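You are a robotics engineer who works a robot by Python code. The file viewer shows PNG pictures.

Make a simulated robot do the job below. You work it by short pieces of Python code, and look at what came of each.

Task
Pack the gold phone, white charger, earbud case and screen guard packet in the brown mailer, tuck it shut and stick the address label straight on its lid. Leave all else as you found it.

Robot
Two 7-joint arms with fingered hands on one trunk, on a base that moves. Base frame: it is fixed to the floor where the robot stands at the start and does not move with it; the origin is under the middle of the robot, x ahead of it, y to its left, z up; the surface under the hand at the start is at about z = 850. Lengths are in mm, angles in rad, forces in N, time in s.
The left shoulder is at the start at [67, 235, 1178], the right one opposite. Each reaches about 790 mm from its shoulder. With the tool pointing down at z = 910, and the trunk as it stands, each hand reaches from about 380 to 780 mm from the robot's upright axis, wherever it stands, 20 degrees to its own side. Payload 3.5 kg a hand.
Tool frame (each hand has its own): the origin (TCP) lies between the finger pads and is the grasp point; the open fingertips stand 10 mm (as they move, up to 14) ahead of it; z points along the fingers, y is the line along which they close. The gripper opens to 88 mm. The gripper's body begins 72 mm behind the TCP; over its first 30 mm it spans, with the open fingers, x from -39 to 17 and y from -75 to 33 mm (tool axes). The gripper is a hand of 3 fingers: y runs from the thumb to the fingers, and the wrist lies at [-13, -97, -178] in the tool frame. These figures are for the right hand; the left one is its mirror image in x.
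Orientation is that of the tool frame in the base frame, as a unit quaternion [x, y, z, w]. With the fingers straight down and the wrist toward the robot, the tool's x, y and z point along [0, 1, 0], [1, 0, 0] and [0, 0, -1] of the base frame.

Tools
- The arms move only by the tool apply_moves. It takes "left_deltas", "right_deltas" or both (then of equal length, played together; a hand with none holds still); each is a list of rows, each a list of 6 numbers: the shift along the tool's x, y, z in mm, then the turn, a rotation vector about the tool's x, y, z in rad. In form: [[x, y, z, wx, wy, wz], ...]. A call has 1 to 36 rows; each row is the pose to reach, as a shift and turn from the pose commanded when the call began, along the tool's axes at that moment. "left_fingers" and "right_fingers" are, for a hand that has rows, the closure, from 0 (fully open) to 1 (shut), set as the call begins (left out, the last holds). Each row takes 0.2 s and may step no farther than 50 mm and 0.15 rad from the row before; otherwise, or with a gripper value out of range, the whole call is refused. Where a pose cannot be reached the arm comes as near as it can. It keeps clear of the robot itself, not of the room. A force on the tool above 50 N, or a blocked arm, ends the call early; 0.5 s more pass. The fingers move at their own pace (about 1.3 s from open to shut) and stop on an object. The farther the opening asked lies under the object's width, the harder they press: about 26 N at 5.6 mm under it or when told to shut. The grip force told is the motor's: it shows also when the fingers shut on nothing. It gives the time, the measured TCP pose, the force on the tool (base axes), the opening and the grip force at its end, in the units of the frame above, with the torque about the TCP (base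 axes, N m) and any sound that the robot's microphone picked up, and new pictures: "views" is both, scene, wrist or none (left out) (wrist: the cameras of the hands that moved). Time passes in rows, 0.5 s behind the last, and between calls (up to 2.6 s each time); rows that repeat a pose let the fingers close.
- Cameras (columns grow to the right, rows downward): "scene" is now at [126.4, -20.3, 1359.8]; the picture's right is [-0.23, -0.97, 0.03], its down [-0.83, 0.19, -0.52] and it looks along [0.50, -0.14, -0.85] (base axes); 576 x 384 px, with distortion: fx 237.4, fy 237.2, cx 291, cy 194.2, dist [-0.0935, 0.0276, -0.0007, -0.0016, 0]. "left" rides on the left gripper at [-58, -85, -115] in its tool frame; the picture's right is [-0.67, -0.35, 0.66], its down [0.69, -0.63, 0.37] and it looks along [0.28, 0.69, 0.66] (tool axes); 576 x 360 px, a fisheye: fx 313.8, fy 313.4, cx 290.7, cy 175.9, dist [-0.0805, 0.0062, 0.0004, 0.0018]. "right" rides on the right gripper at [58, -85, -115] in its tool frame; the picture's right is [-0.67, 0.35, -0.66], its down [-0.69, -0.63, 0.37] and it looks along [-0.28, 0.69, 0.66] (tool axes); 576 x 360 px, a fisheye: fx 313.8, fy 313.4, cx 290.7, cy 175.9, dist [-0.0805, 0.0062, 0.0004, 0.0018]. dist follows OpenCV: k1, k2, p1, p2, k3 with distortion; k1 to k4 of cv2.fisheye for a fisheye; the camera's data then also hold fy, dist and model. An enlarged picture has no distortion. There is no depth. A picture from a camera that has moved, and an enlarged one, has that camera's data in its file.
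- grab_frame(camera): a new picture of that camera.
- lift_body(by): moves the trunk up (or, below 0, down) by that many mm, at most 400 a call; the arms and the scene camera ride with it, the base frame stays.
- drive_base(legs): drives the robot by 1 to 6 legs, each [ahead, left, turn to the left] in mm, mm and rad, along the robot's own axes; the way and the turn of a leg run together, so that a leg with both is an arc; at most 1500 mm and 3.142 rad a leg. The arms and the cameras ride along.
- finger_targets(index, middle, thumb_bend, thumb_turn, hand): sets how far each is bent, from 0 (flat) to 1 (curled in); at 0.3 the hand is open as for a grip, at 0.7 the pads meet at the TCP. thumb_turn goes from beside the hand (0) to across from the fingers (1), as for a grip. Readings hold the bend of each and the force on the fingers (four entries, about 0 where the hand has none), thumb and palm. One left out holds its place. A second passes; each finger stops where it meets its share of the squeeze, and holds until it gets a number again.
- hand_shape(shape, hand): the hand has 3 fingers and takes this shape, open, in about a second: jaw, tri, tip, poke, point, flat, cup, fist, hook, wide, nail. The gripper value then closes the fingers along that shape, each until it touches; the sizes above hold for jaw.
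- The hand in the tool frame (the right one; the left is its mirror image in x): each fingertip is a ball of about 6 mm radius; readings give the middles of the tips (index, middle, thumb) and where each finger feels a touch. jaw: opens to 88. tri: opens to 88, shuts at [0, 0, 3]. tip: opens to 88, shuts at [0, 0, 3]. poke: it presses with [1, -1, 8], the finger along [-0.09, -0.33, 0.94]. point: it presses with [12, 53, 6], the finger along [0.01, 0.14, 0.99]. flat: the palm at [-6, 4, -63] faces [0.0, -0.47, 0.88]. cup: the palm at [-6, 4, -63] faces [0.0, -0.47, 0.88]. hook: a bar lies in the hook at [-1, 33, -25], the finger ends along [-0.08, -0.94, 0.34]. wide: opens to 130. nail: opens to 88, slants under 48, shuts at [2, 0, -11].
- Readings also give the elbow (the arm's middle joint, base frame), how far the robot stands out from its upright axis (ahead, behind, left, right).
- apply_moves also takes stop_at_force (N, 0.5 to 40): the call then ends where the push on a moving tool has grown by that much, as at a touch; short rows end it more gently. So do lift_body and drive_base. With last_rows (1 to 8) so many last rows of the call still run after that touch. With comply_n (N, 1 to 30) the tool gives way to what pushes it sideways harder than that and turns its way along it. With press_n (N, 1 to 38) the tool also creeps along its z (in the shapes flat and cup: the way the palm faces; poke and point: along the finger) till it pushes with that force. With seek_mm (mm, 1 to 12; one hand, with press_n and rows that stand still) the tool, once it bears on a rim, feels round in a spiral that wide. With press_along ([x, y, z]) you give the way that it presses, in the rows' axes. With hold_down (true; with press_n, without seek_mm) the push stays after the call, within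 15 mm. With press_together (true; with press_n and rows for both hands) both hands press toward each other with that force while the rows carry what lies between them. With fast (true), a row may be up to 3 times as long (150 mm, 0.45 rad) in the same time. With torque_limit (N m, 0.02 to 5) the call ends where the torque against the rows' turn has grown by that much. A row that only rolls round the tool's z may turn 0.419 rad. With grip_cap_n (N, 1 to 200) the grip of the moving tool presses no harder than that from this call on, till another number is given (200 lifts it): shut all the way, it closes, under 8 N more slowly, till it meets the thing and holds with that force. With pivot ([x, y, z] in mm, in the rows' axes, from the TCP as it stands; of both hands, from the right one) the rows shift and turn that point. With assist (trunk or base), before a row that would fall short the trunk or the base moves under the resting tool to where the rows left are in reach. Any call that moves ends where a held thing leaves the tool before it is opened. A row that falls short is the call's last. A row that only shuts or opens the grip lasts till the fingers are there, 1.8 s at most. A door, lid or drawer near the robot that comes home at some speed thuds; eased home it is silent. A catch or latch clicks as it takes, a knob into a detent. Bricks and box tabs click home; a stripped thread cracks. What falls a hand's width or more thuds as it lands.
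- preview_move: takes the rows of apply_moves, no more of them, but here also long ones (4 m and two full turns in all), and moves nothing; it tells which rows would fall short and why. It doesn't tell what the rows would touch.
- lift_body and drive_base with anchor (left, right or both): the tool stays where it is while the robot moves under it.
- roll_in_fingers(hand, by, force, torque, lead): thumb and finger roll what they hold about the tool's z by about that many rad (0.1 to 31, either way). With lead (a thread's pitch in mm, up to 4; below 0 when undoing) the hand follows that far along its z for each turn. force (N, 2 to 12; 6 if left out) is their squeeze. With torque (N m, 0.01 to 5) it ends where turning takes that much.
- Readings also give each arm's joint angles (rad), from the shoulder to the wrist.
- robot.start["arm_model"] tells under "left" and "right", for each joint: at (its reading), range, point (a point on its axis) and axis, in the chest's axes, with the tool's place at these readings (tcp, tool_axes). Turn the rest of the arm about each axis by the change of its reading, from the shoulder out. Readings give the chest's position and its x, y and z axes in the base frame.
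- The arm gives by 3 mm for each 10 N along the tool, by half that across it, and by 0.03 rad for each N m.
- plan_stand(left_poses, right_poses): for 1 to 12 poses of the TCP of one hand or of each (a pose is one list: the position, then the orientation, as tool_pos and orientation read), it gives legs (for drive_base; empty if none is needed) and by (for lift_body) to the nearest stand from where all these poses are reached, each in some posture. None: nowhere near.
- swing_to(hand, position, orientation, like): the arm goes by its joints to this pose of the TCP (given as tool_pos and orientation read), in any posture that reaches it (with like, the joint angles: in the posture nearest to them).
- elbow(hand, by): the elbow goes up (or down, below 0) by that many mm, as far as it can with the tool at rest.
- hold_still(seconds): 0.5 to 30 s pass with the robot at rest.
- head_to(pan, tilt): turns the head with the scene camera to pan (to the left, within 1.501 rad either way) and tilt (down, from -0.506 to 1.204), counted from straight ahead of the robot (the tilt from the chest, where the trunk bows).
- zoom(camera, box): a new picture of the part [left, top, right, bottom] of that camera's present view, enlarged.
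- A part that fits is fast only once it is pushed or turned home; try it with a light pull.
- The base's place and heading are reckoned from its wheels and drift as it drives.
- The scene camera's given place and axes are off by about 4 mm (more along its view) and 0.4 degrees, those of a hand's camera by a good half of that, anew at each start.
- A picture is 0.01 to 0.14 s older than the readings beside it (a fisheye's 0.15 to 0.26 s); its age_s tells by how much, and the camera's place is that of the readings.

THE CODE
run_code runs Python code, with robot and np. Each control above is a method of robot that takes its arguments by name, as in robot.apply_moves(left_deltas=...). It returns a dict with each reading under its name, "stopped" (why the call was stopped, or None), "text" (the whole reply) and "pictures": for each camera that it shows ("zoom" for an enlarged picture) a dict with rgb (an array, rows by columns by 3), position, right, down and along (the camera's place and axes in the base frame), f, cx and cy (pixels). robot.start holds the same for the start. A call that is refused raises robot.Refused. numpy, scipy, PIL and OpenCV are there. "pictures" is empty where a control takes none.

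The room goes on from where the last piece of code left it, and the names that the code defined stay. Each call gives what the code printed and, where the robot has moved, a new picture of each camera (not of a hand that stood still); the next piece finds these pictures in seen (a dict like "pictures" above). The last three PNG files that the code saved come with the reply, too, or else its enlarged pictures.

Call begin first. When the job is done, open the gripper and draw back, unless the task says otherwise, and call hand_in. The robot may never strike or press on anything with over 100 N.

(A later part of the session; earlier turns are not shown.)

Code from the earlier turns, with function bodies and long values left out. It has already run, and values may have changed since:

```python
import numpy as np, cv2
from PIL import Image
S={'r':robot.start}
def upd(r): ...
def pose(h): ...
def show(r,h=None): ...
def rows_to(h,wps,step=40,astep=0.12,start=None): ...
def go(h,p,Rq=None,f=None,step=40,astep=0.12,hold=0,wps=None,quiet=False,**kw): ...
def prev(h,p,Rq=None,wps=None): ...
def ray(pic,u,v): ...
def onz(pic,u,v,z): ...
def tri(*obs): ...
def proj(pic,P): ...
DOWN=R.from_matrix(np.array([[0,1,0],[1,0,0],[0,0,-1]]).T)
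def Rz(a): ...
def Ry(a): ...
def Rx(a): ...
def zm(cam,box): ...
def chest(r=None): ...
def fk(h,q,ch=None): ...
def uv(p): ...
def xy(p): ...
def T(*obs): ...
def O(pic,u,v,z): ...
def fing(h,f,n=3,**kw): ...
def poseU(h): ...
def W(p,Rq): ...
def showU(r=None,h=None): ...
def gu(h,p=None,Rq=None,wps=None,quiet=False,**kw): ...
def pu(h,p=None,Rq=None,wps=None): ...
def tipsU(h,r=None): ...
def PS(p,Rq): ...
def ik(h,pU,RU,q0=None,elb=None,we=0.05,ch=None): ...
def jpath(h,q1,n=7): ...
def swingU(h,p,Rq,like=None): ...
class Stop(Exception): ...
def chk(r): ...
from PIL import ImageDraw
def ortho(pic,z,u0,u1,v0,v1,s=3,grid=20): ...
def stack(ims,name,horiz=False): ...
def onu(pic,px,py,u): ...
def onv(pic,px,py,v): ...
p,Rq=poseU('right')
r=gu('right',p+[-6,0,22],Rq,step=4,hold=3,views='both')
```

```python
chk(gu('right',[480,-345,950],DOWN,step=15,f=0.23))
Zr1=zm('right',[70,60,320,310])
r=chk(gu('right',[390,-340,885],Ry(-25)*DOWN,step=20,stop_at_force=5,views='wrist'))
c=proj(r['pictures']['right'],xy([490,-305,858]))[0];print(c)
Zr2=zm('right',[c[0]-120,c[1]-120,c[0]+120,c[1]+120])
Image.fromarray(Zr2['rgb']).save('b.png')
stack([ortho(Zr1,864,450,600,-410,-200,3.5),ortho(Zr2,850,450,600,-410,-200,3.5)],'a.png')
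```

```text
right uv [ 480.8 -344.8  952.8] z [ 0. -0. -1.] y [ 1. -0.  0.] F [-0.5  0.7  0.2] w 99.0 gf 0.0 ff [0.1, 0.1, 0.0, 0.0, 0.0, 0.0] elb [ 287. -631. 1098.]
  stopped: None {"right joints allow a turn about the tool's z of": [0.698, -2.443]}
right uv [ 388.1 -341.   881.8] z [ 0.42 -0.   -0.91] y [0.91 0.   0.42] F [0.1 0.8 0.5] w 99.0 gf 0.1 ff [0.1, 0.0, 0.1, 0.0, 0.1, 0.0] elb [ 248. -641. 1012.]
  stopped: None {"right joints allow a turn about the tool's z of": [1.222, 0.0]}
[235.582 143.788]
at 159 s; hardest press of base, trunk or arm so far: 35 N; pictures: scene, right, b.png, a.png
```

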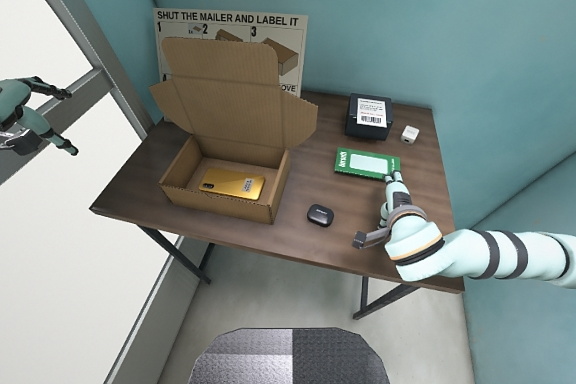

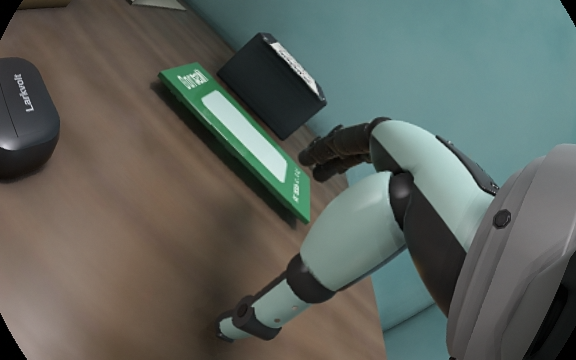

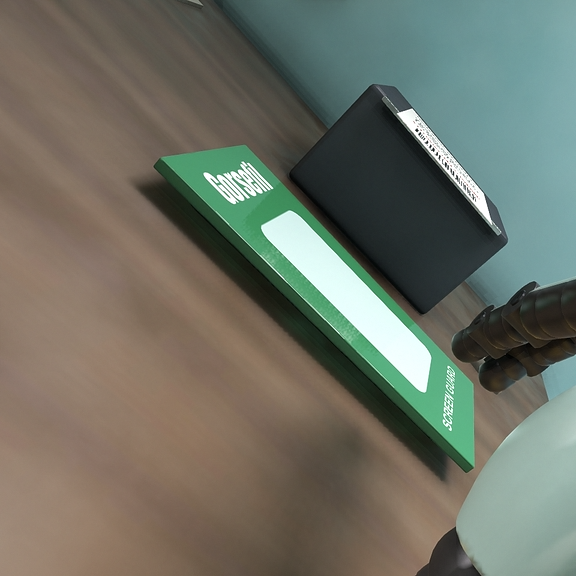

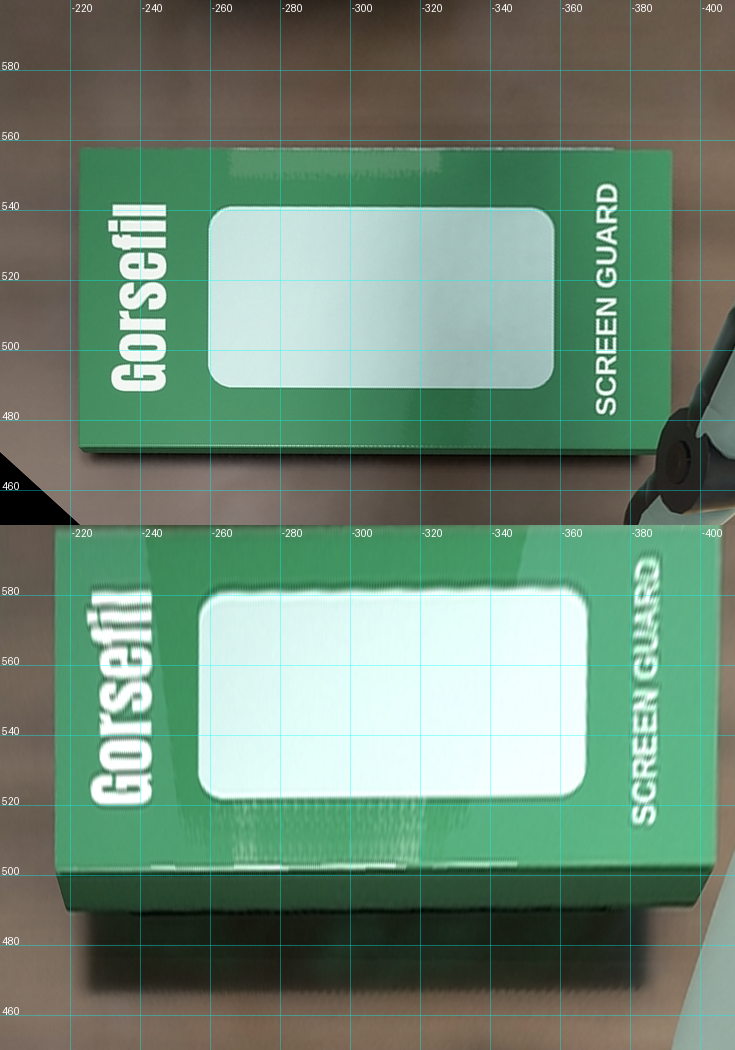

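```python
RS=Rx(70)*DOWN
pu('right',wps=[([420,-330,980],DOWN),([430,-290,1050],RS)])
chk(gu('right',wps=[([420,-330,980],DOWN),([430,-290,1050],RS)],step=30,f=0.35))
sc=robot.grab_frame(camera='scene')['pictures']['scene']
c=proj(sc,xy([420,-340,1060]))[0];print(c)
def toolortho(pic,h,x=0,s=4):
    p,Rq=pose(h)
    ys=np.arange(90,-110,-1/s);zs=np.arange(30,-170,-1/s)
    Y,Z=np.meshgrid(ys,zs,indexing='ij')
    P=p+Rq.apply(np.stack([np.full(Y.size,x),Y.ravel(),Z.ravel()],1))
    px=proj(pic,P).astype(np.float32).reshape(Y.shape+(2,))
    im=Image.fromarray(cv2.remap(np.ascontiguousarray(pic['rgb']),px[...,0],px[...,1],cv2.INTER_CUBIC));d=ImageDraw.Draw(im,'RGBA')
    for y in range(-100,90,20): d.line([(0,(90-y)*s),(im.width,(90-y)*s)],fill=(255,255,0,90));d.text((2,(90-y)*s-10),'y%d'%y)
    for z in range(-160,30,20): d.line([((30-z)*s,0),((30-z)*s,im.height)],fill=(255,255,0,90));d.text(((30-z)*s+2,2),'z%d'%z)
    for t in S['r'][h+'_fingertips']:
        cx,cy=(30-t[2])*s,(90-t[1])*s; d.ellipse([cx-6*s,cy-6*s,cx+6*s,cy+6*s],outline=(255,0,0,255))
    return im
z=zm('scene',[c[0]-90,c[1]-70,c[0]+90,c[1]+70]); toolortho(z,'right').save('a.png'); print(S['r']['right_fingertips'])
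```

```text
every row is in reach
right fingertips at the last pose, as now bent (base frame): [[533.0, -190.0, 1057.0], [534.0, -193.0, 1043.0], [423.0, -214.0, 1052.0]]
right uv [ 429.9 -291.9 1051.4] z [ 0.    0.94 -0.34] y [ 1. -0. -0.] F [-0.   0.4 -0.2] w 87.0 gf 0.1 ff [0.1, 0.0, 0.1, 0.0, 0.0, 0.0] elb [ 178. -671.  971.]
  stopped: None {"right joints allow a turn about the tool's z of": [1.92, -0.349]}
[417.144 132.185]
[[5.3, 47.7, 2.0], [-8.6, 48.2, 2.8], [-0.5, -48.9, 1.4]]
at 162 s; hardest press of base, trunk or arm so far: 35 N; pictures: scene, right, a.png
```

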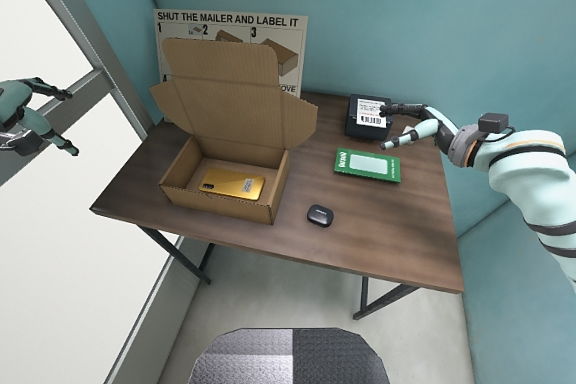

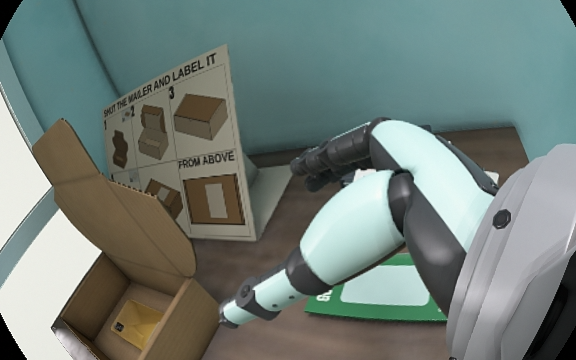

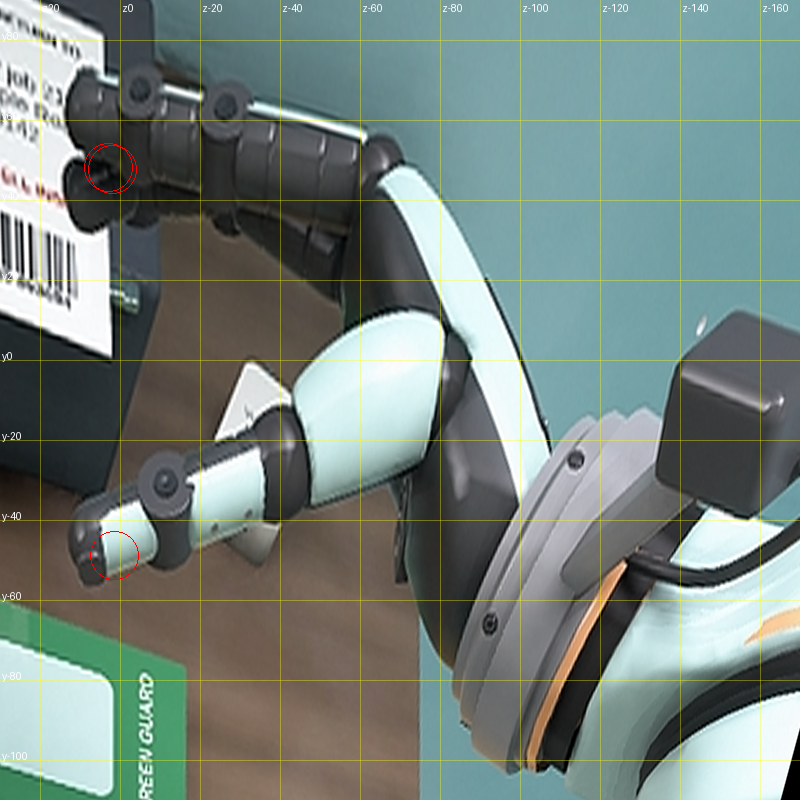

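```python
RG=Ry(-1.5)*DOWN
chk(gu('right',wps=[([440,-320,980],DOWN),([490,-305,900],RG)],step=25,f=0.25))
chk(gu('right',[514.5,-305,885],RG,step=8,stop_at_force=3))
r=chk(gu('right',[514.5,-305.5,865.3],RG,step=4,hold=2,stop_at_force=3)); print(tipsU('right'))
r=fing('right',0.5,7,grip_cap_n=9); showU(r,'right'); print(tipsU('right'))
```

```text
right uv [ 489.5 -304.5  899. ] z [ 0.03 -0.   -1.  ] y [1.   0.   0.03] F [-0.4 -0.5  0.2] w 95.0 gf 0.1 ff [0.0, 0.0, 0.1, 0.0, 0.0, 0.0] elb [ 296. -592. 1042.]
  stopped: None {"right joints allow a turn about the tool's z of": [0.698, -2.793]}
right uv [ 516.1 -302.9  885.7] z [ 0.02  0.01 -1.  ] y [1.   0.   0.02] F [-1.1 -0.2 -0.2] w 95.0 gf 0.1 ff [0.1, 0.0, 0.0, 0.0, 0.1, 0.1] elb [ 297. -583. 1038.]
  stopped: None {"right joints allow a turn about the tool's z of": [0.873, -2.967]}
right uv [ 514.4 -307.   866.3] z [ 0.03 -0.   -1.  ] y [1.   0.   0.03] F [ 0.4 -0.8  0.1] w 95.0 gf 0.0 ff [0.0, 0.1, 0.1, 0.0, 0.0, 0.0] elb [ 297. -583. 1024.]
  stopped: None {'left_mean force': [-0.12, -0.26, 0.16], 'right_mean force': [0.05, -0.21, 0.01], "right joints allow a turn about the tool's z of": [0.873, -5.236]}
[[ 566.1 -301.6  866.2]
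 [ 569.6 -315.9  866.7]
 [ 459.5 -307.1  865.9]]
right uv [ 514.5 -306.5  866.2] z [ 0.03 -0.   -1.  ] y [1.   0.   0.03] F [0.9 0.2 2.1] w 78.4 gf 9.7 ff [7.0, 3.4, 0.0, 0.0, 9.5, 0.0] elb [ 293. -585. 1028.]
  stopped: None {'left_mean force': [-0.22, 0.03, 0.05], 'right_mean force': [0.13, -0.07, 0.86], 'right_touch': [[4.1, 38.1, 2.0], [-8.9, 38.3, 4.2], [-0.4, -45.0, 1.1]], "right joints allow a turn about the tool's z of": [0.873, -5.236]}
[[ 556.4 -301.7  864.3]
 [ 556.3 -315.5  864.1]
 [ 464.5 -306.3  864. ]]
at 171 s; hardest press of base, trunk or arm so far: 35 N; pictures: scene, right
```

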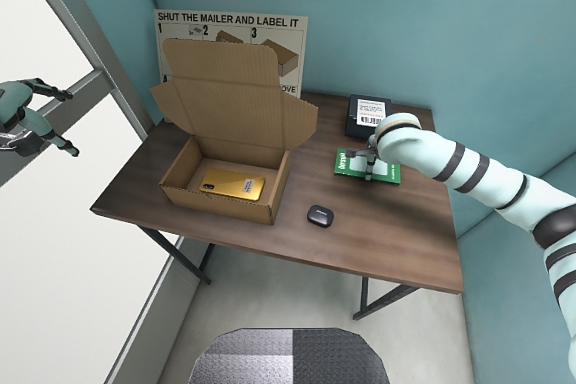

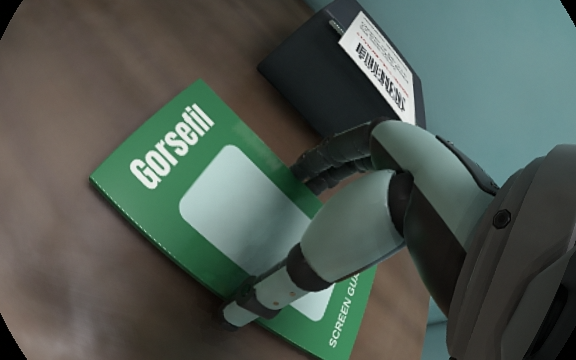

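```python
p,Rq=poseU('right')
r=gu('right',p+[0,0,12],Rq,step=2,hold=8,views='both'); print(tipsU('right'))
zm('scene',[320,110,430,195])
```

```text
right uv [ 514.3 -305.9  877.6] z [ 0.03 -0.   -1.  ] y [1.   0.   0.03] F [-0.6  0.   0.2] w 78.3 gf 8.6 ff [6.4, 3.3, 0.1, 0.0, 9.1, 0.0] elb [ 297. -582. 1032.]
  stopped: None {'left_mean force': [0.03, -0.02, 0.08], 'right_mean force': [-0.19, -0.18, -0.27], 'right_touch': [[5.1, 37.6, 2.1], [-8.8, 38.2, 2.9], [0.6, -45.9, 1.6]], "right joints allow a turn about the tool's z of": [0.698, -3.142]}
[[ 556.2 -301.1  875.7]
 [ 556.1 -314.9  875.5]
 [ 464.3 -305.8  875.4]]
at 174 s; hardest press of base, trunk or arm so far: 35 N; pictures: scene, right, 175_zoom.png
```

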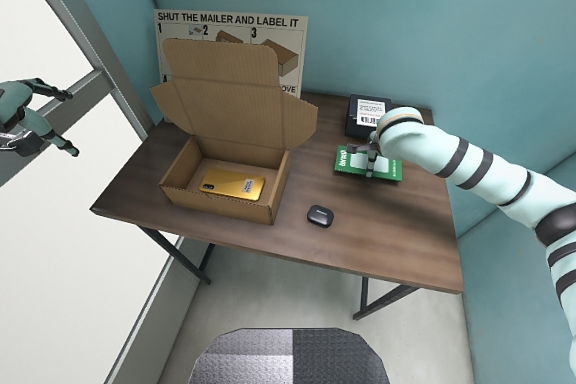

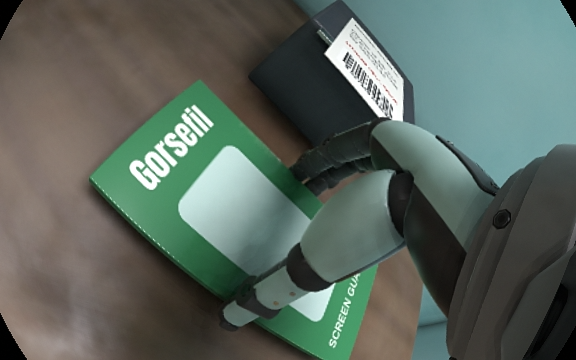

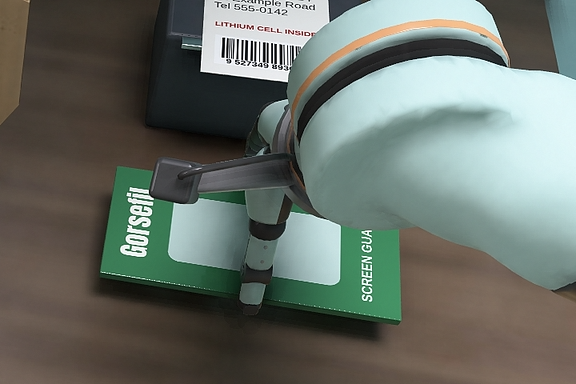

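```python
chk(gu('right',wps=[([500,-306,885],RG),([400,-306,895],RG),([378,-270,955],RG)],step=10))
r=chk(gu('right',wps=[([374,-100,955],RG),([380,13,955],RG)],step=12,views='both'))
r=gu('right',[384,13,900],RG,step=8,stop_at_force=3); chk(r)
r=gu('right',[384,13,862],RG,step=2.5,stop_at_force=2,views='both'); print(tipsU('right'))
```

```text
right uv [ 491.7 -307.2  885.9] z [ 0.03 -0.   -1.  ] y [ 1.   -0.    0.03] F [-0.1  0.2 -1.1] w 69.1 gf 2.4 ff [0.0, 0.0, 0.1, 0.0, 0.1, 0.1] elb [ 296. -594. 1036.]
  stopped: stopped in row 5 (right hand): the held thing left the tool; the commanded pose is now the measured one {"right joints allow a turn about the tool's z of": [0.698, -2.967], 'stopped in row 5 (right hand)': 'the held thing left the tool; the commanded pose is now the measured one'}
left uv [ 285.7  221.9 1087.6] z [ 0.48  0.11 -0.87] y [0.76 0.44 0.47] F [-0.1  0.  -0.5] w 87.9 gf 0.0 ff [0.0, 0.0, 0.0, 0.1, 0.0, 0.1] elb [-49. 284. 997.]
right uv [ 491.7 -307.2  885.9] z [ 0.03 -0.   -1.  ] y [ 1.   -0.    0.03] F [-0.1  0.2 -1.1] w 69.1 gf 2.4 ff [0.0, 0.0, 0.1, 0.0, 0.1, 0.1] elb [ 296. -594. 1036.]
  stopped: stopped in row 5 (right hand): the held thing left the tool; the commanded pose is now the measured one {"right joints allow a turn about the tool's z of": [0.698, -2.967], 'stopped in row 5 (right hand)': 'the held thing left the tool; the commanded pose is now the measured one'}
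Traceback (most recent call last):
  File "code45", line 2, in <module>
    chk(gu('right',wps=[([500,-306,885],RG),([400,-306,895],RG),([378,-270,955],RG)],step=10))
    ~~~^^^^^^^^^^^^^^^^^^^^^^^^^^^^^^^^^^^^^^^^^^^^^^^^^^^^^^^^^^^^^^^^^^^^^^^^^^^^^^^^^^^^^^^
  File "code22", line 4, in chk
    if r['stopped']: showU(r); raise Stop(r['stopped'])
                               ^^^^^^^^^^^^^^^^^^^^^^^^
Stop: stopped in row 5 (right hand): the held thing left the tool; the commanded pose is now the measured one
at 175 s; hardest press of base, trunk or arm so far: 35 N; pictures: scene, right
```

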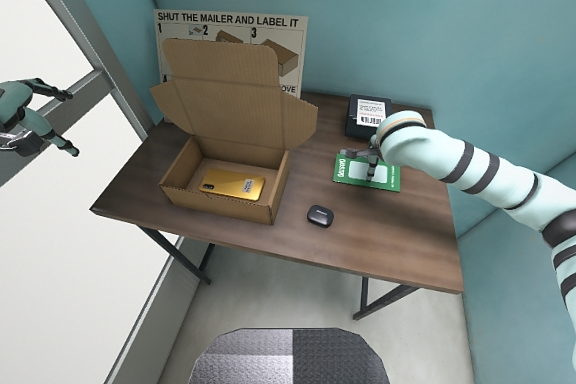

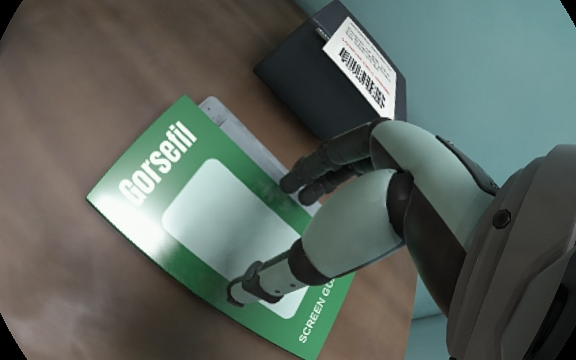

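```python
chk(gu('right',[480,-360,960],DOWN,step=15,f=0.25))
Zr1=zm('right',[60,50,320,310])
Zs1=zm('scene',[320,125,420,200])
stack([ortho(Zr1,859,430,600,-410,-200,3.5),ortho(Zs1,859,430,600,-410,-200,3.5)],'a.png')
Image.fromarray(Zr1['rgb']).save('b.png')
```

```text
right uv [ 480.2 -359.6  960.5] z [ 0.  0. -1.] y [ 1. -0.  0.] F [ 0.4  0.7 -0.3] w 97.5 gf 0.0 ff [0.0, 0.0, 0.1, 0.0, 0.0, 0.0] elb [ 280. -634. 1092.]
  stopped: None {"right joints allow a turn about the tool's z of": [0.698, -2.443]}
at 177 s; hardest press of base, trunk or arm so far: 35 N; pictures: scene, right, a.png, b.png
```

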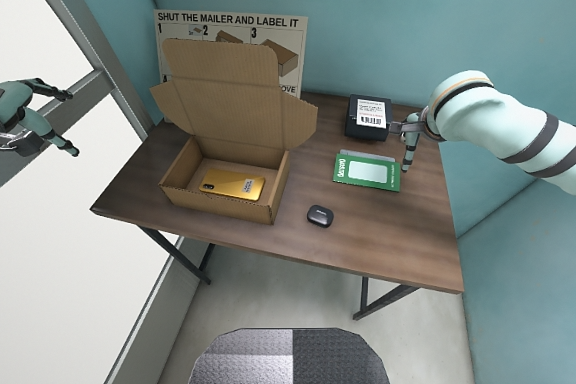

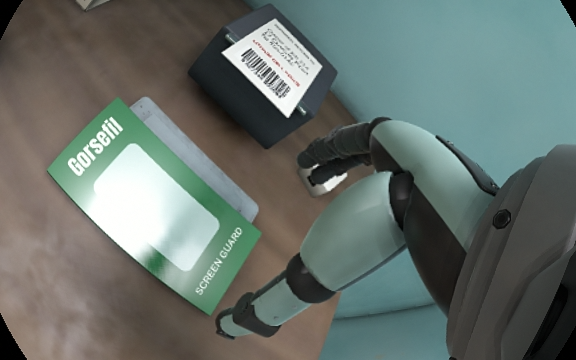

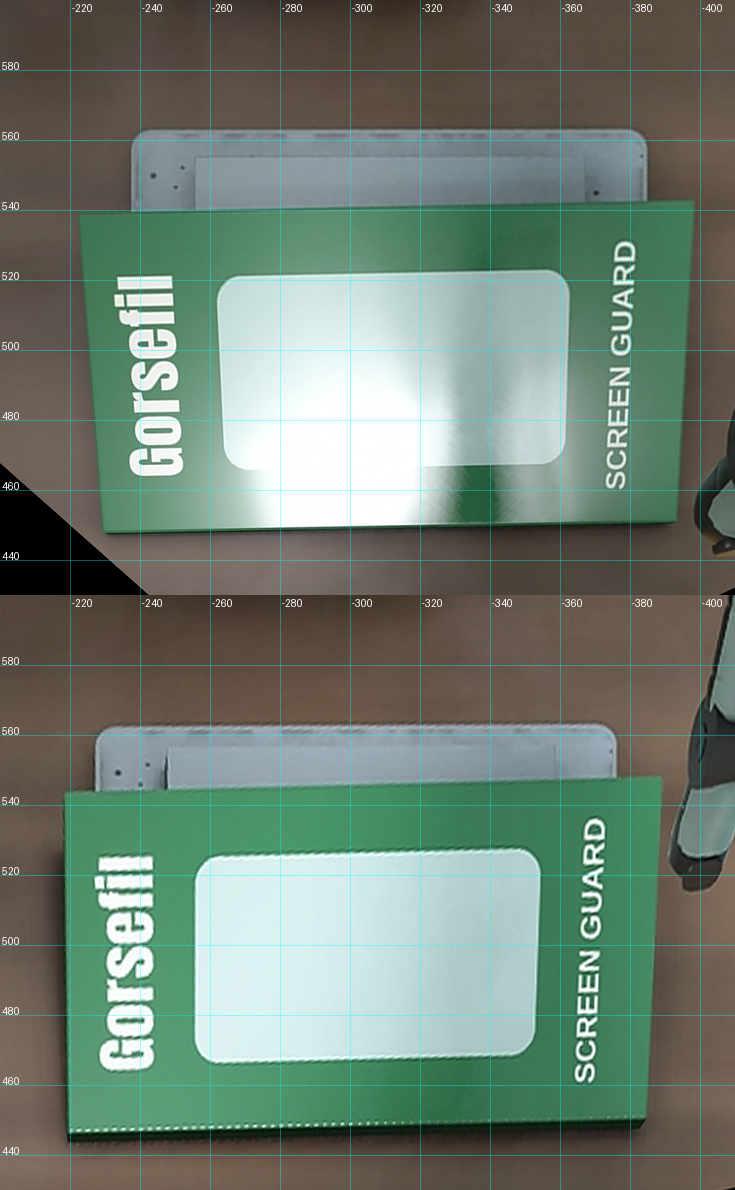

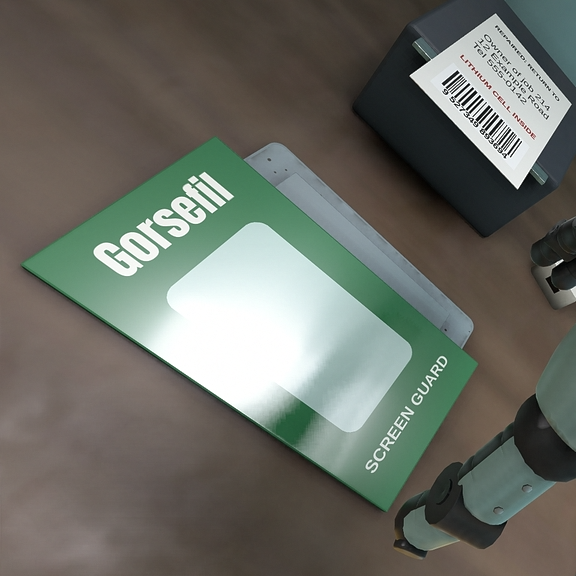

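```python
def tcp_for(h,i,target,Rq):
    t=np.array(S['r'][h+'_fingertips'])[i]
    if t.ndim>1: t=t.mean(0)
    return np.array(target,float)-Rq.apply(t)
RT=Ry(-22)*DOWN
chk(gu('right',tcp_for('right',2,[432,-310,890],RT),RT,step=15))
r=gu('right',tcp_for('right',2,[432,-310,852],RT),RT,step=3,stop_at_force=2); print(tipsU('right'))
t=tipsU('right')[2]
r=gu('right',tcp_for('right',2,[474,-310,t[2]+0.3],RT),RT,step=2.5,stop_at_force=5,views='both'); print(tipsU('right'))
zm('scene',[320,125,420,200])
```

```text
right uv [ 483.9 -310.4  909.2] z [ 0.38 -0.   -0.93] y [0.93 0.   0.38] F [ 0.8 -0.7 -0.4] w 97.5 gf 0.0 ff [0.0, 0.0, 0.1, 0.0, 0.1, 0.1] elb [ 276. -609. 1019.]
  stopped: None {"right joints allow a turn about the tool's z of": [1.571, -5.585]}
right uv [ 484.7 -308.7  876.7] z [ 0.37  0.   -0.93] y [ 0.93 -0.    0.37] F [-0.1  0.6  1.2] w 97.5 gf 0.1 ff [0.1, 0.1, 0.0, 0.1, 0.7, 0.0] elb [ 271. -602. 1005.]
  stopped: stopped in row 13 (right hand): the force on the tool changed by as much as was asked; the commanded pose now lies on the row's line, as far along as the tool got {'right_touch': [None, None, [3.4, -62.1, 4.4]], "right joints allow a turn about the tool's z of": [1.571, -1.222], 'stopped in row 13 (right hand)': "the force on the tool changed by as much as was asked; the commanded pose now lies on the row's line, as far along as the tool got"}
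[[ 535.3 -304.1  897.8]
 [ 536.6 -318.1  895.7]
 [ 432.8 -309.2  857. ]]
right uv [ 522.7 -308.8  876.3] z [ 0.37  0.   -0.93] y [ 0.93 -0.    0.37] F [-0.5  0.6 -0.3] w 97.5 gf 0.0 ff [0.1, 0.0, 0.0, 0.0, 0.6, 0.1] elb [ 281. -599. 1011.]
  stopped: None {'right_touch': [None, None, [-0.2, -52.0, 2.4]], "right joints allow a turn about the tool's z of": [1.745, -1.222]}
[[ 573.3 -304.2  897.4]
 [ 574.7 -318.2  895.3]
 [ 470.3 -308.3  856.4]]
at 185 s; hardest press of base, trunk or arm so far: 35 N; pictures: scene, right, 186_zoom.png
```

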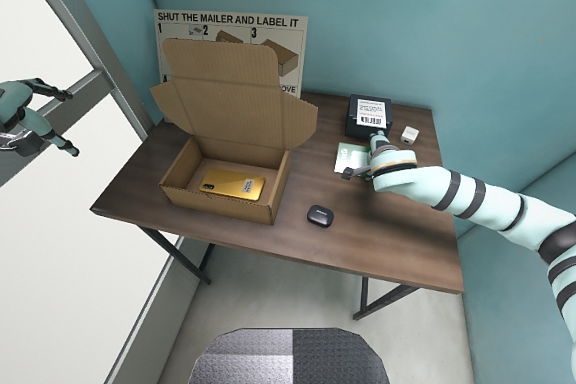

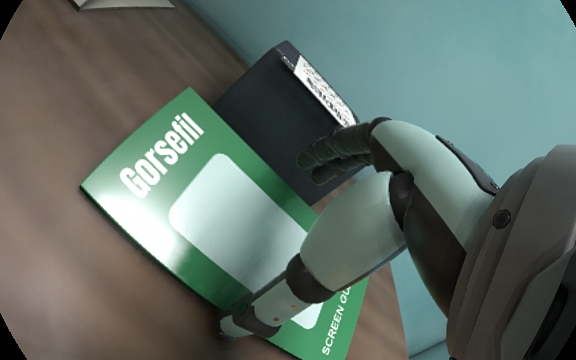

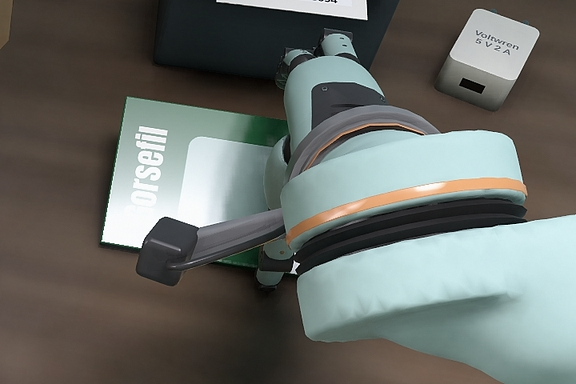

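```python
p,Rq=poseU('right')
chk(gu('right',wps=[(p+[-12,0,1],Rq),(p+[-30,0,30],Rq)],step=4))
chk(gu('right',[480,-360,960],DOWN,step=15))
Zr1=zm('right',[60,50,320,310])
Zs1=zm('scene',[320,125,420,200])
stack([ortho(Zr1,864,450,600,-410,-200,3.5),ortho(Zs1,864,450,600,-410,-200,3.5)],'a.png')
Image.fromarray(Zr1['rgb']).save('b.png')
```

```text
right uv [ 493.5 -308.6  906.9] z [ 0.37 -0.   -0.93] y [0.93 0.   0.37] F [ 0.7 -0.2 -0.4] w 97.5 gf 0.0 ff [0.0, 0.1, 0.0, 0.1, 0.1, 0.0] elb [ 277. -602. 1016.]
  stopped: None {"right joints allow a turn about the tool's z of": [1.571, -1.222]}
right uv [ 479.8 -361.8  959. ] z [ 0.  0. -1.] y [ 1. -0.  0.] F [0.1 0.4 0.2] w 97.5 gf 0.0 ff [0.0, 0.0, 0.1, 0.0, 0.0, 0.0] elb [ 277. -638. 1089.]
  stopped: None {"right joints allow a turn about the tool's z of": [0.698, -2.443]}
at 190 s; hardest press of base, trunk or arm so far: 35 N; pictures: scene, right, a.png, b.png
```

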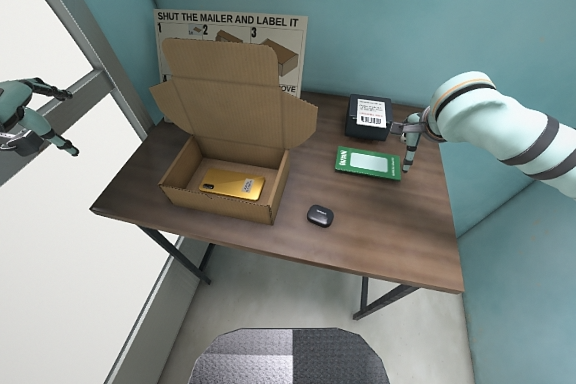

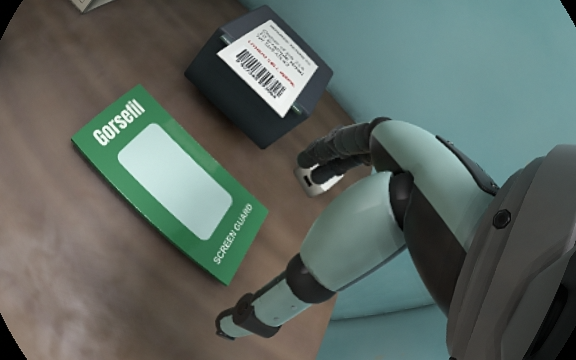

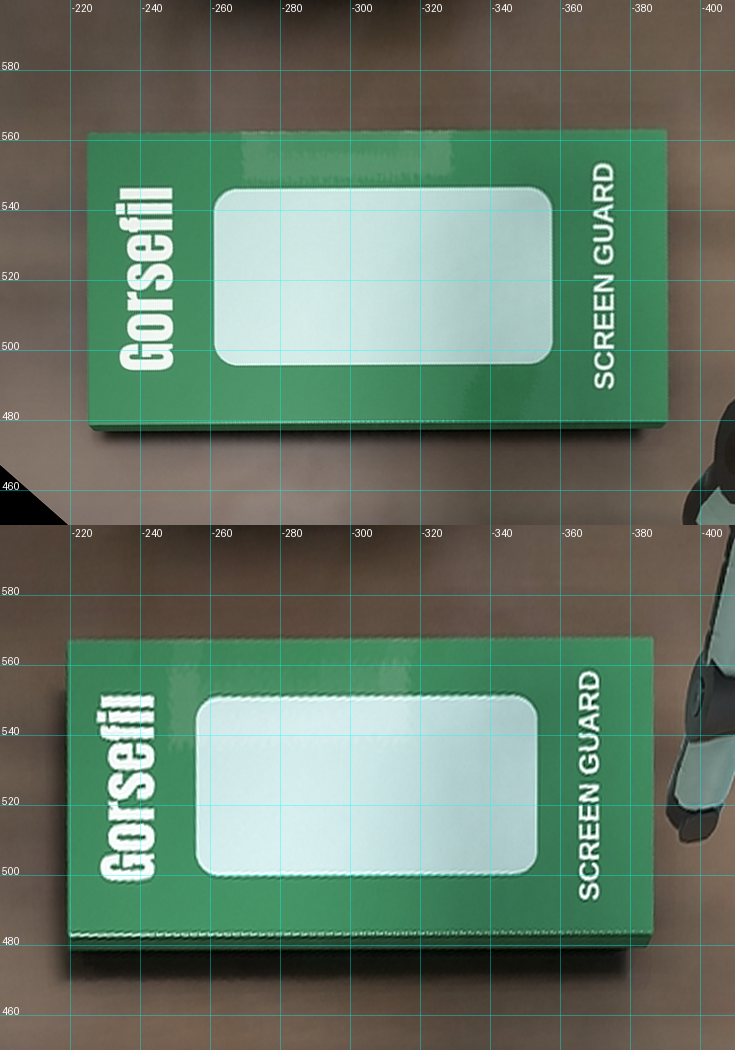

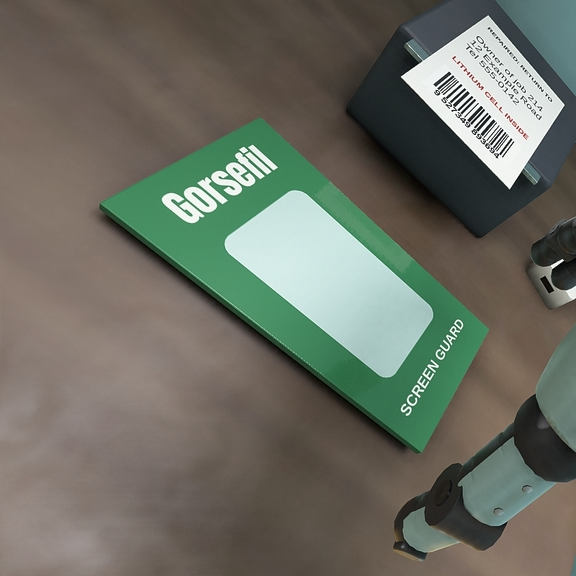

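```python
RG=Ry(-4.2)*DOWN
chk(gu('right',wps=[([490,-307,900],RG)],step=20,f=0.26))
chk(gu('right',[523,-306.5,884],RG,step=8,stop_at_force=3,hold=1))
r=chk(gu('right',[523.5,-306.5,861.5],RG,step=3,hold=2,stop_at_force=3)); print(tipsU('right'))
r=fing('right',0.5,7,grip_cap_n=9); showU(r,'right'); print(tipsU('right'))
p,Rq=poseU('right')
r=chk(gu('right',p+[-2,0,8],Rq,step=2,hold=2)); print(tipsU('right'))
for i in range(4):
    r=chk(upd(robot.hold_still(seconds=2))); print(r['right_grip_width'],r.get('right_touch'),r['right_fingertips'],r['right_mean force'])
zm('scene',[320,110,430,195])
```

```text
right uv [ 490.2 -305.9  900.6] z [ 0.07 -0.01 -1.  ] y [ 1.   -0.    0.07] F [-0.6 -0.2  0. ] w 98.5 gf 0.1 ff [0.0, 0.0, 0.0, 0.0, 0.0, 0.1] elb [ 294. -592. 1037.]
  stopped: None {"right joints allow a turn about the tool's z of": [0.698, -3.142]}
right uv [ 523.1 -307.9  883.5] z [ 0.08  0.   -1.  ] y [1.   0.01 0.08] F [ 0.3 -0.6  0.6] w 98.5 gf 0.1 ff [0.0, 0.0, 0.1, 0.1, 0.0, 0.1] elb [ 297. -583. 1028.]
  stopped: None {"right joints allow a turn about the tool's z of": [0.698, -5.236]}
right uv [ 524.9 -303.5  861.8] z [ 0.07  0.   -1.  ] y [ 1.   -0.    0.07] F [0.2 0.2 0.5] w 98.5 gf 0.1 ff [0.0, 0.0, 0.1, 0.0, 0.0, 0.0] elb [ 294. -579. 1022.]
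  stopped: None {'left_mean force': [-0.24, -0.26, 0.07], 'right_mean force': [0.37, 0.25, 0.1], "right joints allow a turn about the tool's z of": [0.873, -5.236]}
[[ 579.6 -299.2  866.4]
 [ 580.2 -313.2  864. ]
 [ 470.6 -302.8  859.1]]
right uv [ 525.  -303.7  862.3] z [ 0.07  0.   -1.  ] y [ 1.   -0.    0.07] F [0.7 0.6 1.8] w 75.7 gf 8.9 ff [7.1, 4.5, 0.0, 0.0, 11.3, 0.0] elb [ 293. -578. 1015.]
  stopped: None {'left_mean force': [-0.03, -0.17, -0.1], 'right_mean force': [-0.06, 0.1, 0.9], 'right_touch': [[4.8, 39.8, -0.4], [-9.5, 39.5, 3.2], [1.1, -42.8, -6.3]], "right joints allow a turn about the tool's z of": [0.873, -5.236]}
[[ 569.1 -299.   861.8]
 [ 569.1 -312.9  862.5]
 [ 476.1 -304.1  857.1]]
right uv [ 521.3 -305.6  869.2] z [ 0.07  0.   -1.  ] y [ 1.   -0.    0.07] F [0.1 0.3 0.5] w 75.5 gf 9.1 ff [7.0, 4.3, 0.1, 0.1, 11.2, 0.0] elb [ 293. -584. 1021.]
  stopped: None {'left_mean force': [0.19, 0.12, 0.25], 'right_mean force': [-0.42, -0.04, -0.18], 'right_touch': [[5.5, 40.1, 0.0], [-8.7, 40.2, 2.7], [1.1, -42.7, -5.9]], "right joints allow a turn about the tool's z of": [0.873, -5.236]}
[[ 565.3 -300.9  868.6]
 [ 565.3 -314.8  869.3]
 [ 472.3 -306.   864. ]]
75.4 [[6.3, 41.3, -0.1], [-9.7, 40.1, 2.3], [1.6, -42.6, -6.5]] [[4.8, 43.9, 3.6], [-9.1, 44.0, 2.9], [-0.6, -49.2, 1.8]] [0.07, 0.03, -0.12]
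75.3 [[5.1, 40.9, 0.5], [-9.6, 40.1, 3.6], [1.4, -42.8, -5.7]] [[4.8, 43.9, 3.6], [-9.9, 43.6, 3.0], [2.1, -49.1, 1.9]] [-0.02, 0.24, -0.11]
75.7 [[5.1, 40.9, 0.2], [-9.8, 40.0, 2.9], [-0.4, -42.6, -6.2]] [[4.8, 43.9, 3.6], [-9.9, 43.6, 3.0], [1.1, -48.6, 2.0]] [0.05, -0.06, -0.3]
74.7 [[4.5, 40.8, -0.2], [-9.0, 40.2, 2.7], [0.9, -42.8, -6.0]] [[4.1, 43.7, 2.0], [-8.6, 44.1, 3.4], [1.6, -48.1, 2.3]] [0.0, 0.08, -0.29]
at 207 s; hardest press of base, trunk or arm so far: 35 N; pictures: scene, right, 202_zoom.png
```

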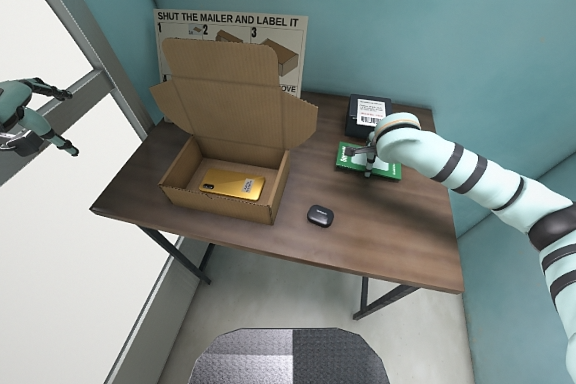

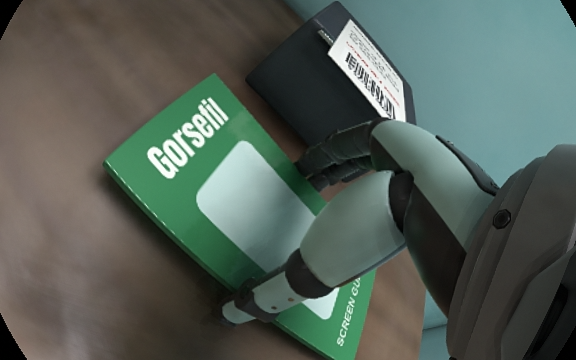

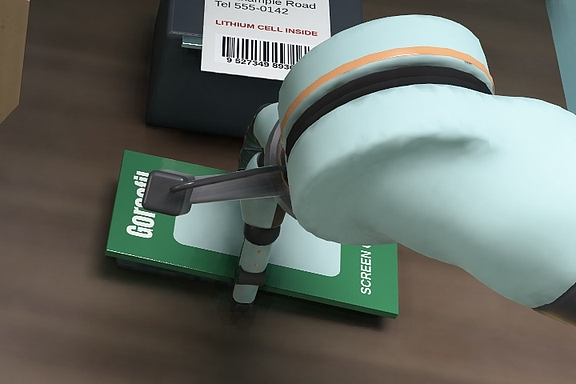

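```python
r=chk(gu('right',wps=[([505,-306,875],RG),([410,-306,878],RG)],step=7,views='both')); print(r['right_fingertips'])
p,Rq=poseU('right')
ortho(r['pictures']['right'],p[2]+2,340,480,-410,-200,3.5).save('a.png')
```

```text
right uv [ 409.9 -305.3  878.6] z [ 0.08  0.   -1.  ] y [1.   0.01 0.08] F [ 0.  -0.5 -0.7] w 75.4 gf 8.6 ff [6.9, 4.9, 0.0, 0.0, 11.7, 0.1] elb [ 279. -602. 1017.]
  stopped: None {'right_touch': [[5.3, 41.4, -0.1], [-9.9, 39.9, 3.3], [1.8, -43.4, -5.9]], "right joints allow a turn about the tool's z of": [0.349, -5.585]}
[[5.2, 44.0, 2.4], [-9.9, 43.7, 3.1], [1.6, -48.1, 2.3]]
at 211 s; hardest press of base, trunk or arm so far: 35 N; pictures: scene, right, a.png
```

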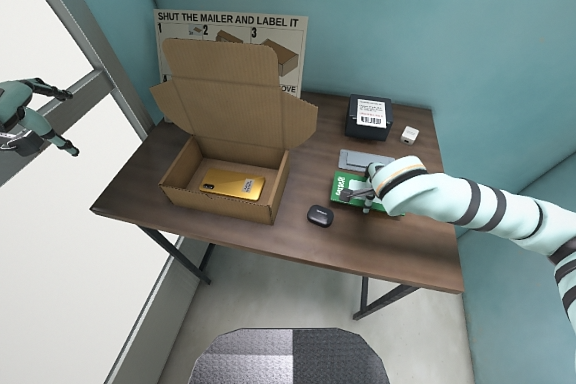

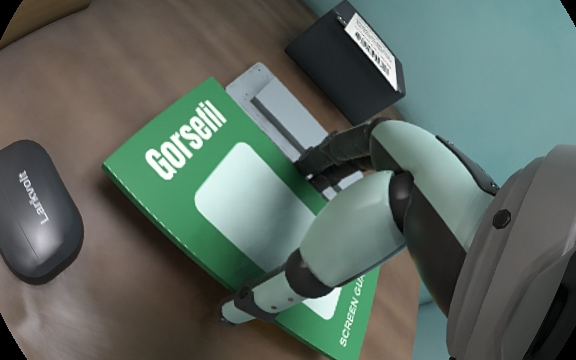

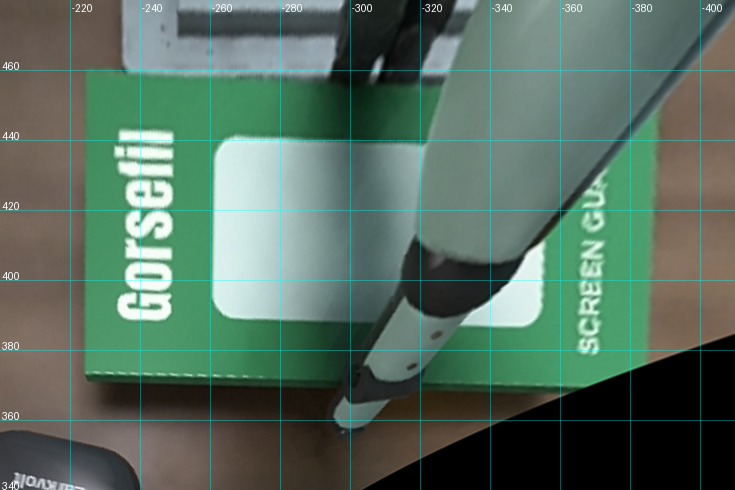

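```python
r=chk(gu('right',wps=[([385,-295,900],RG),([376,-230,950],RG),([376,-100,950],RG),([381,14,950],RG)],step=10,views='both'))
r=gu('right',[384,14,895],RG,step=7,stop_at_force=3); chk(r)
r=gu('right',[384,14,860],RG,step=2,stop_at_force=2,views='both'); print(tipsU('right'))
```

```text
Traceback (most recent call last):
  File "code51", line 2, in <module>
    r=chk(gu('right',wps=[([385,-295,900],RG),([376,-230,950],RG),([376,-100,950],RG),([381,14,950],RG)],step=10,views='both'))
          ~~^^^^^^^^^^^^^^^^^^^^^^^^^^^^^^^^^^^^^^^^^^^^^^^^^^^^^^^^^^^^^^^^^^^^^^^^^^^^^^^^^^^^^^^^^^^^^^^^^^^^^^^^^^^^^^^^^^
  File "code16", line 14, in gu
    r=go(h,None,wps=w,quiet=True,**kw)
  File "code2", line 35, in go
    r=upd(robot.apply_moves(**a,**kw))
          ~~~~~~~~~~~~~~~~~^^^^^^^^^^
Refused: the rows must be a list of 1 to 36 entries
at 211 s; hardest press of base, trunk or arm so far: 35 N; pictures: none, as the robot has not moved
```

```python
r=chk(gu('right',wps=[([385,-295,900],RG),([376,-230,950],RG)],step=10))
r=chk(gu('right',wps=[([376,-100,950],RG),([381,14,950],RG)],step=10,views='both'))
r=gu('right',[384,14,895],RG,step=7,stop_at_force=3); chk(r)
r=gu('right',[384,14,860],RG,step=2,stop_at_force=2,views='both'); print(tipsU('right'))
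```

```text
right uv [ 377.7 -229.   949.3] z [ 0.07  0.   -1.  ] y [ 1.   -0.01  0.07] F [0.3 0.5 0.7] w 78.0 gf 9.0 ff [6.8, 4.7, 0.0, 0.0, 11.1, 0.0] elb [ 338. -520. 1092.]
  stopped: None {'right_touch': [[4.0, 41.4, -0.4], [-9.0, 39.5, 3.6], [2.0, -43.2, -4.6]], "right joints allow a turn about the tool's z of": [0.175, -3.142]}
right uv [380.3  14.1 949.3] z [ 0.08 -0.   -1.  ] y [1.   0.   0.08] F [ 0.5 -0.4 -0.7] w 78.0 gf 8.4 ff [6.6, 4.8, 0.0, 0.0, 10.8, 0.0] elb [ 303. -287. 1101.]
  stopped: None {'right_touch': [[5.5, 41.1, -0.2], [-9.0, 41.1, 3.1], [-0.2, -43.2, -3.9]], "right joints allow a turn about the tool's z of": [0.524, -2.618]}
right uv [384.3  13.8 896.9] z [ 0.08 -0.   -1.  ] y [1.   0.   0.08] F [-0.3 -0.  -0.1] w 75.2 gf 8.9 ff [6.9, 4.8, 0.0, 0.0, 11.5, 0.0] elb [ 297. -286. 1070.]
  stopped: None {'right_touch': [[4.2, 40.9, 0.2], [-9.0, 40.3, 3.0], [0.1, -43.0, -4.8]], "right joints allow a turn about the tool's z of": [0.524, -2.443]}
right uv [382.5  13.1 864. ] z [ 0.07  0.   -1.  ] y [1.   0.   0.07] F [-0.6  0.1  0.7] w 75.0 gf 8.9 ff [6.3, 4.8, 0.1, 0.0, 11.4, 0.0] elb [ 292. -289. 1057.]
  stopped: stopped in row 19 (right hand): the force on the tool changed by as much as was asked; the commanded pose now lies on the row's line, as far along as the tool got {'right_touch': [[4.7, 40.2, -0.4], [-10.4, 40.0, 3.6], [-0.6, -44.6, -5.2]], "right joints allow a turn about the tool's z of": [0.524, -2.443], 'stopped in row 19 (right hand)': "the force on the tool changed by as much as was asked; the commanded pose now lies on the row's line, as far along as the tool got"}
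[[426.4  18.2 864.8]
 [426.8   3.  864. ]
 [333.8  13.2 858.9]]
at 227 s; hardest press of base, trunk or arm so far: 35 N; pictures: scene, right
```

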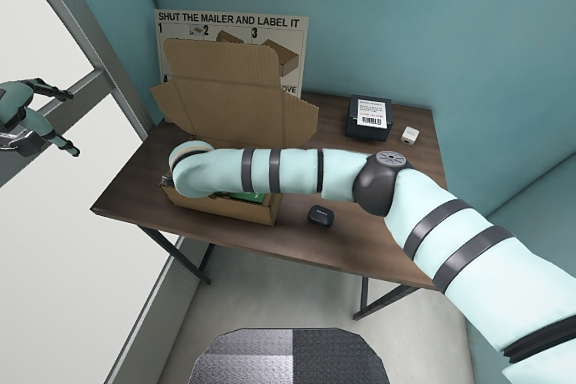

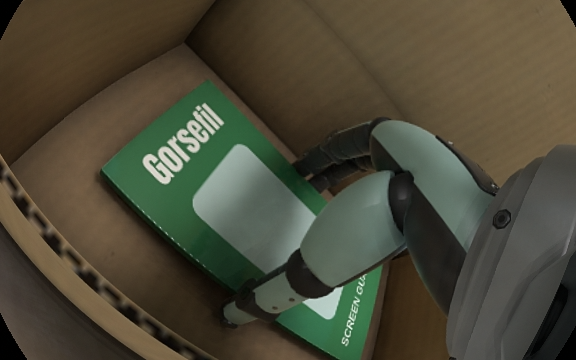

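```python
r=fing('right',0.26,5); showU(r,'right')
chk(gu('right',wps=[([381,14,900],RG),([372,14,980],DOWN)],step=12,stop_at_force=5))
chk(gu('right',wps=[([376,-230,985],DOWN),([560,-450,965],DOWN)],step=30))
r=upd(robot.hand_shape(shape='jaw',hand='right'))
pic=robot.grab_frame(camera='right')['pictures']['right']
c=proj(pic,xy([662,-425,865]))[0];print(c)
Zr1=zm('right',[c[0]-50,c[1]-50,c[0]+50,c[1]+50]); Zs1=zm('scene',[380,110,440,160])
```

```text
right uv [382.6  13.  863.8] z [ 0.07  0.   -1.  ] y [1.   0.   0.07] F [ 0.6 -0.9 -0.3] w 96.4 gf 0.1 ff [0.1, 0.0, 0.1, 0.0, 0.0, 0.1] elb [ 292. -289. 1057.]
  stopped: None {'left_mean force': [-0.13, 0.09, 0.03], 'right_mean force': [-0.01, 0.11, 0.31], "right joints allow a turn about the tool's z of": [0.524, -2.443]}
right uv [372.9  14.2 979.3] z [ 0. -0. -1.] y [ 1. -0.  0.] F [-0.2  0.1  0.5] w 96.4 gf 0.0 ff [0.1, 0.0, 0.1, 0.1, 0.1, 0.0] elb [ 302. -282. 1115.]
  stopped: None {"right joints allow a turn about the tool's z of": [0.524, -2.618]}
right uv [ 561.5 -450.9  965.1] z [ 0. -0. -1.] y [ 1. -0.  0.] F [ 0.1 -0.9  0.3] w 96.9 gf 0.0 ff [0.1, 0.2, 0.0, 0.1, 0.1, 0.0] elb [ 258. -660. 1083.]
  stopped: None {"right joints allow a turn about the tool's z of": [1.222, -2.269]}
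[231.916 158.829]
at 240 s; hardest press of base, trunk or arm so far: 35 N; pictures: scene, right, 216_zoom.png, 217_zoom.png
```

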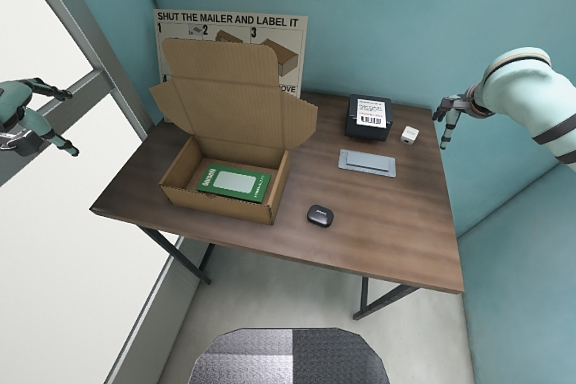

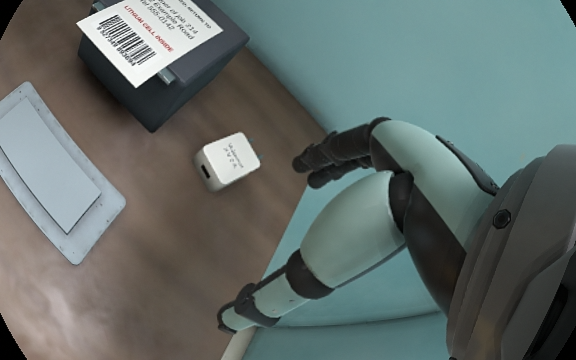

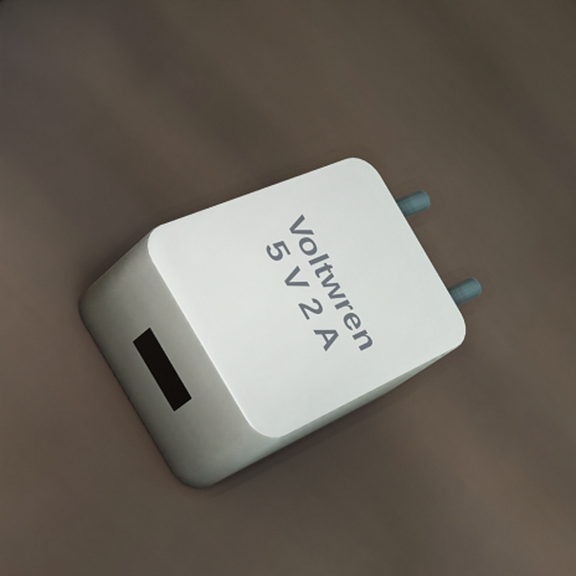

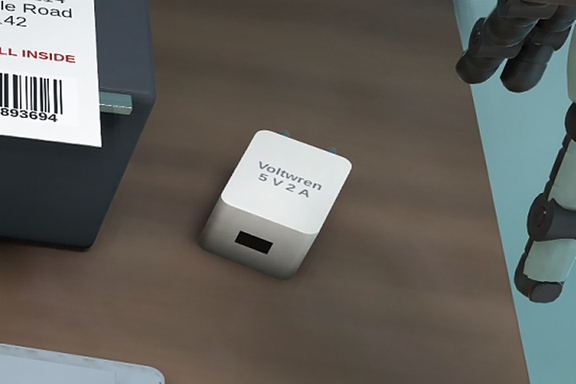

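```python
print(T((Zr1,322,285),(Zs1,290,177)))
for z in (870,875,880): print(z,O(Zr1,143,232,z),O(Zr1,262,447,z),O(Zr1,362,150,z),O(Zr1,473,340,z))
print(O(Zr1,75,305,850),O(Zr1,190,497,850))
stack([ortho(Zr1,876,615,715,-475,-375,4,10),ortho(Zs1,876,615,715,-475,-375,4,10)],'a.png',True)
```

```text
(array([ 658.9, -421.6,  875.7]), [2.4, 2.4])
870 [ 644.  -397.7  870. ] [ 629.4 -432.7  870. ] [ 691.1 -414.8  870. ] [ 677.3 -451.   870. ]
875 [ 640.  -397.6  875. ] [ 625.8 -431.7  875. ] [ 686.  -414.2  875. ] [ 672.5 -449.6  875. ]
880 [ 636.  -397.4  880. ] [ 622.1 -430.7  880. ] [ 680.8 -413.6  880. ] [ 667.7 -448.2  880. ]
[ 639.7 -398.8  850. ] [ 627.2 -432.3  850. ]
at 240 s; hardest press of base, trunk or arm so far: 35 N; pictures: a.png
```

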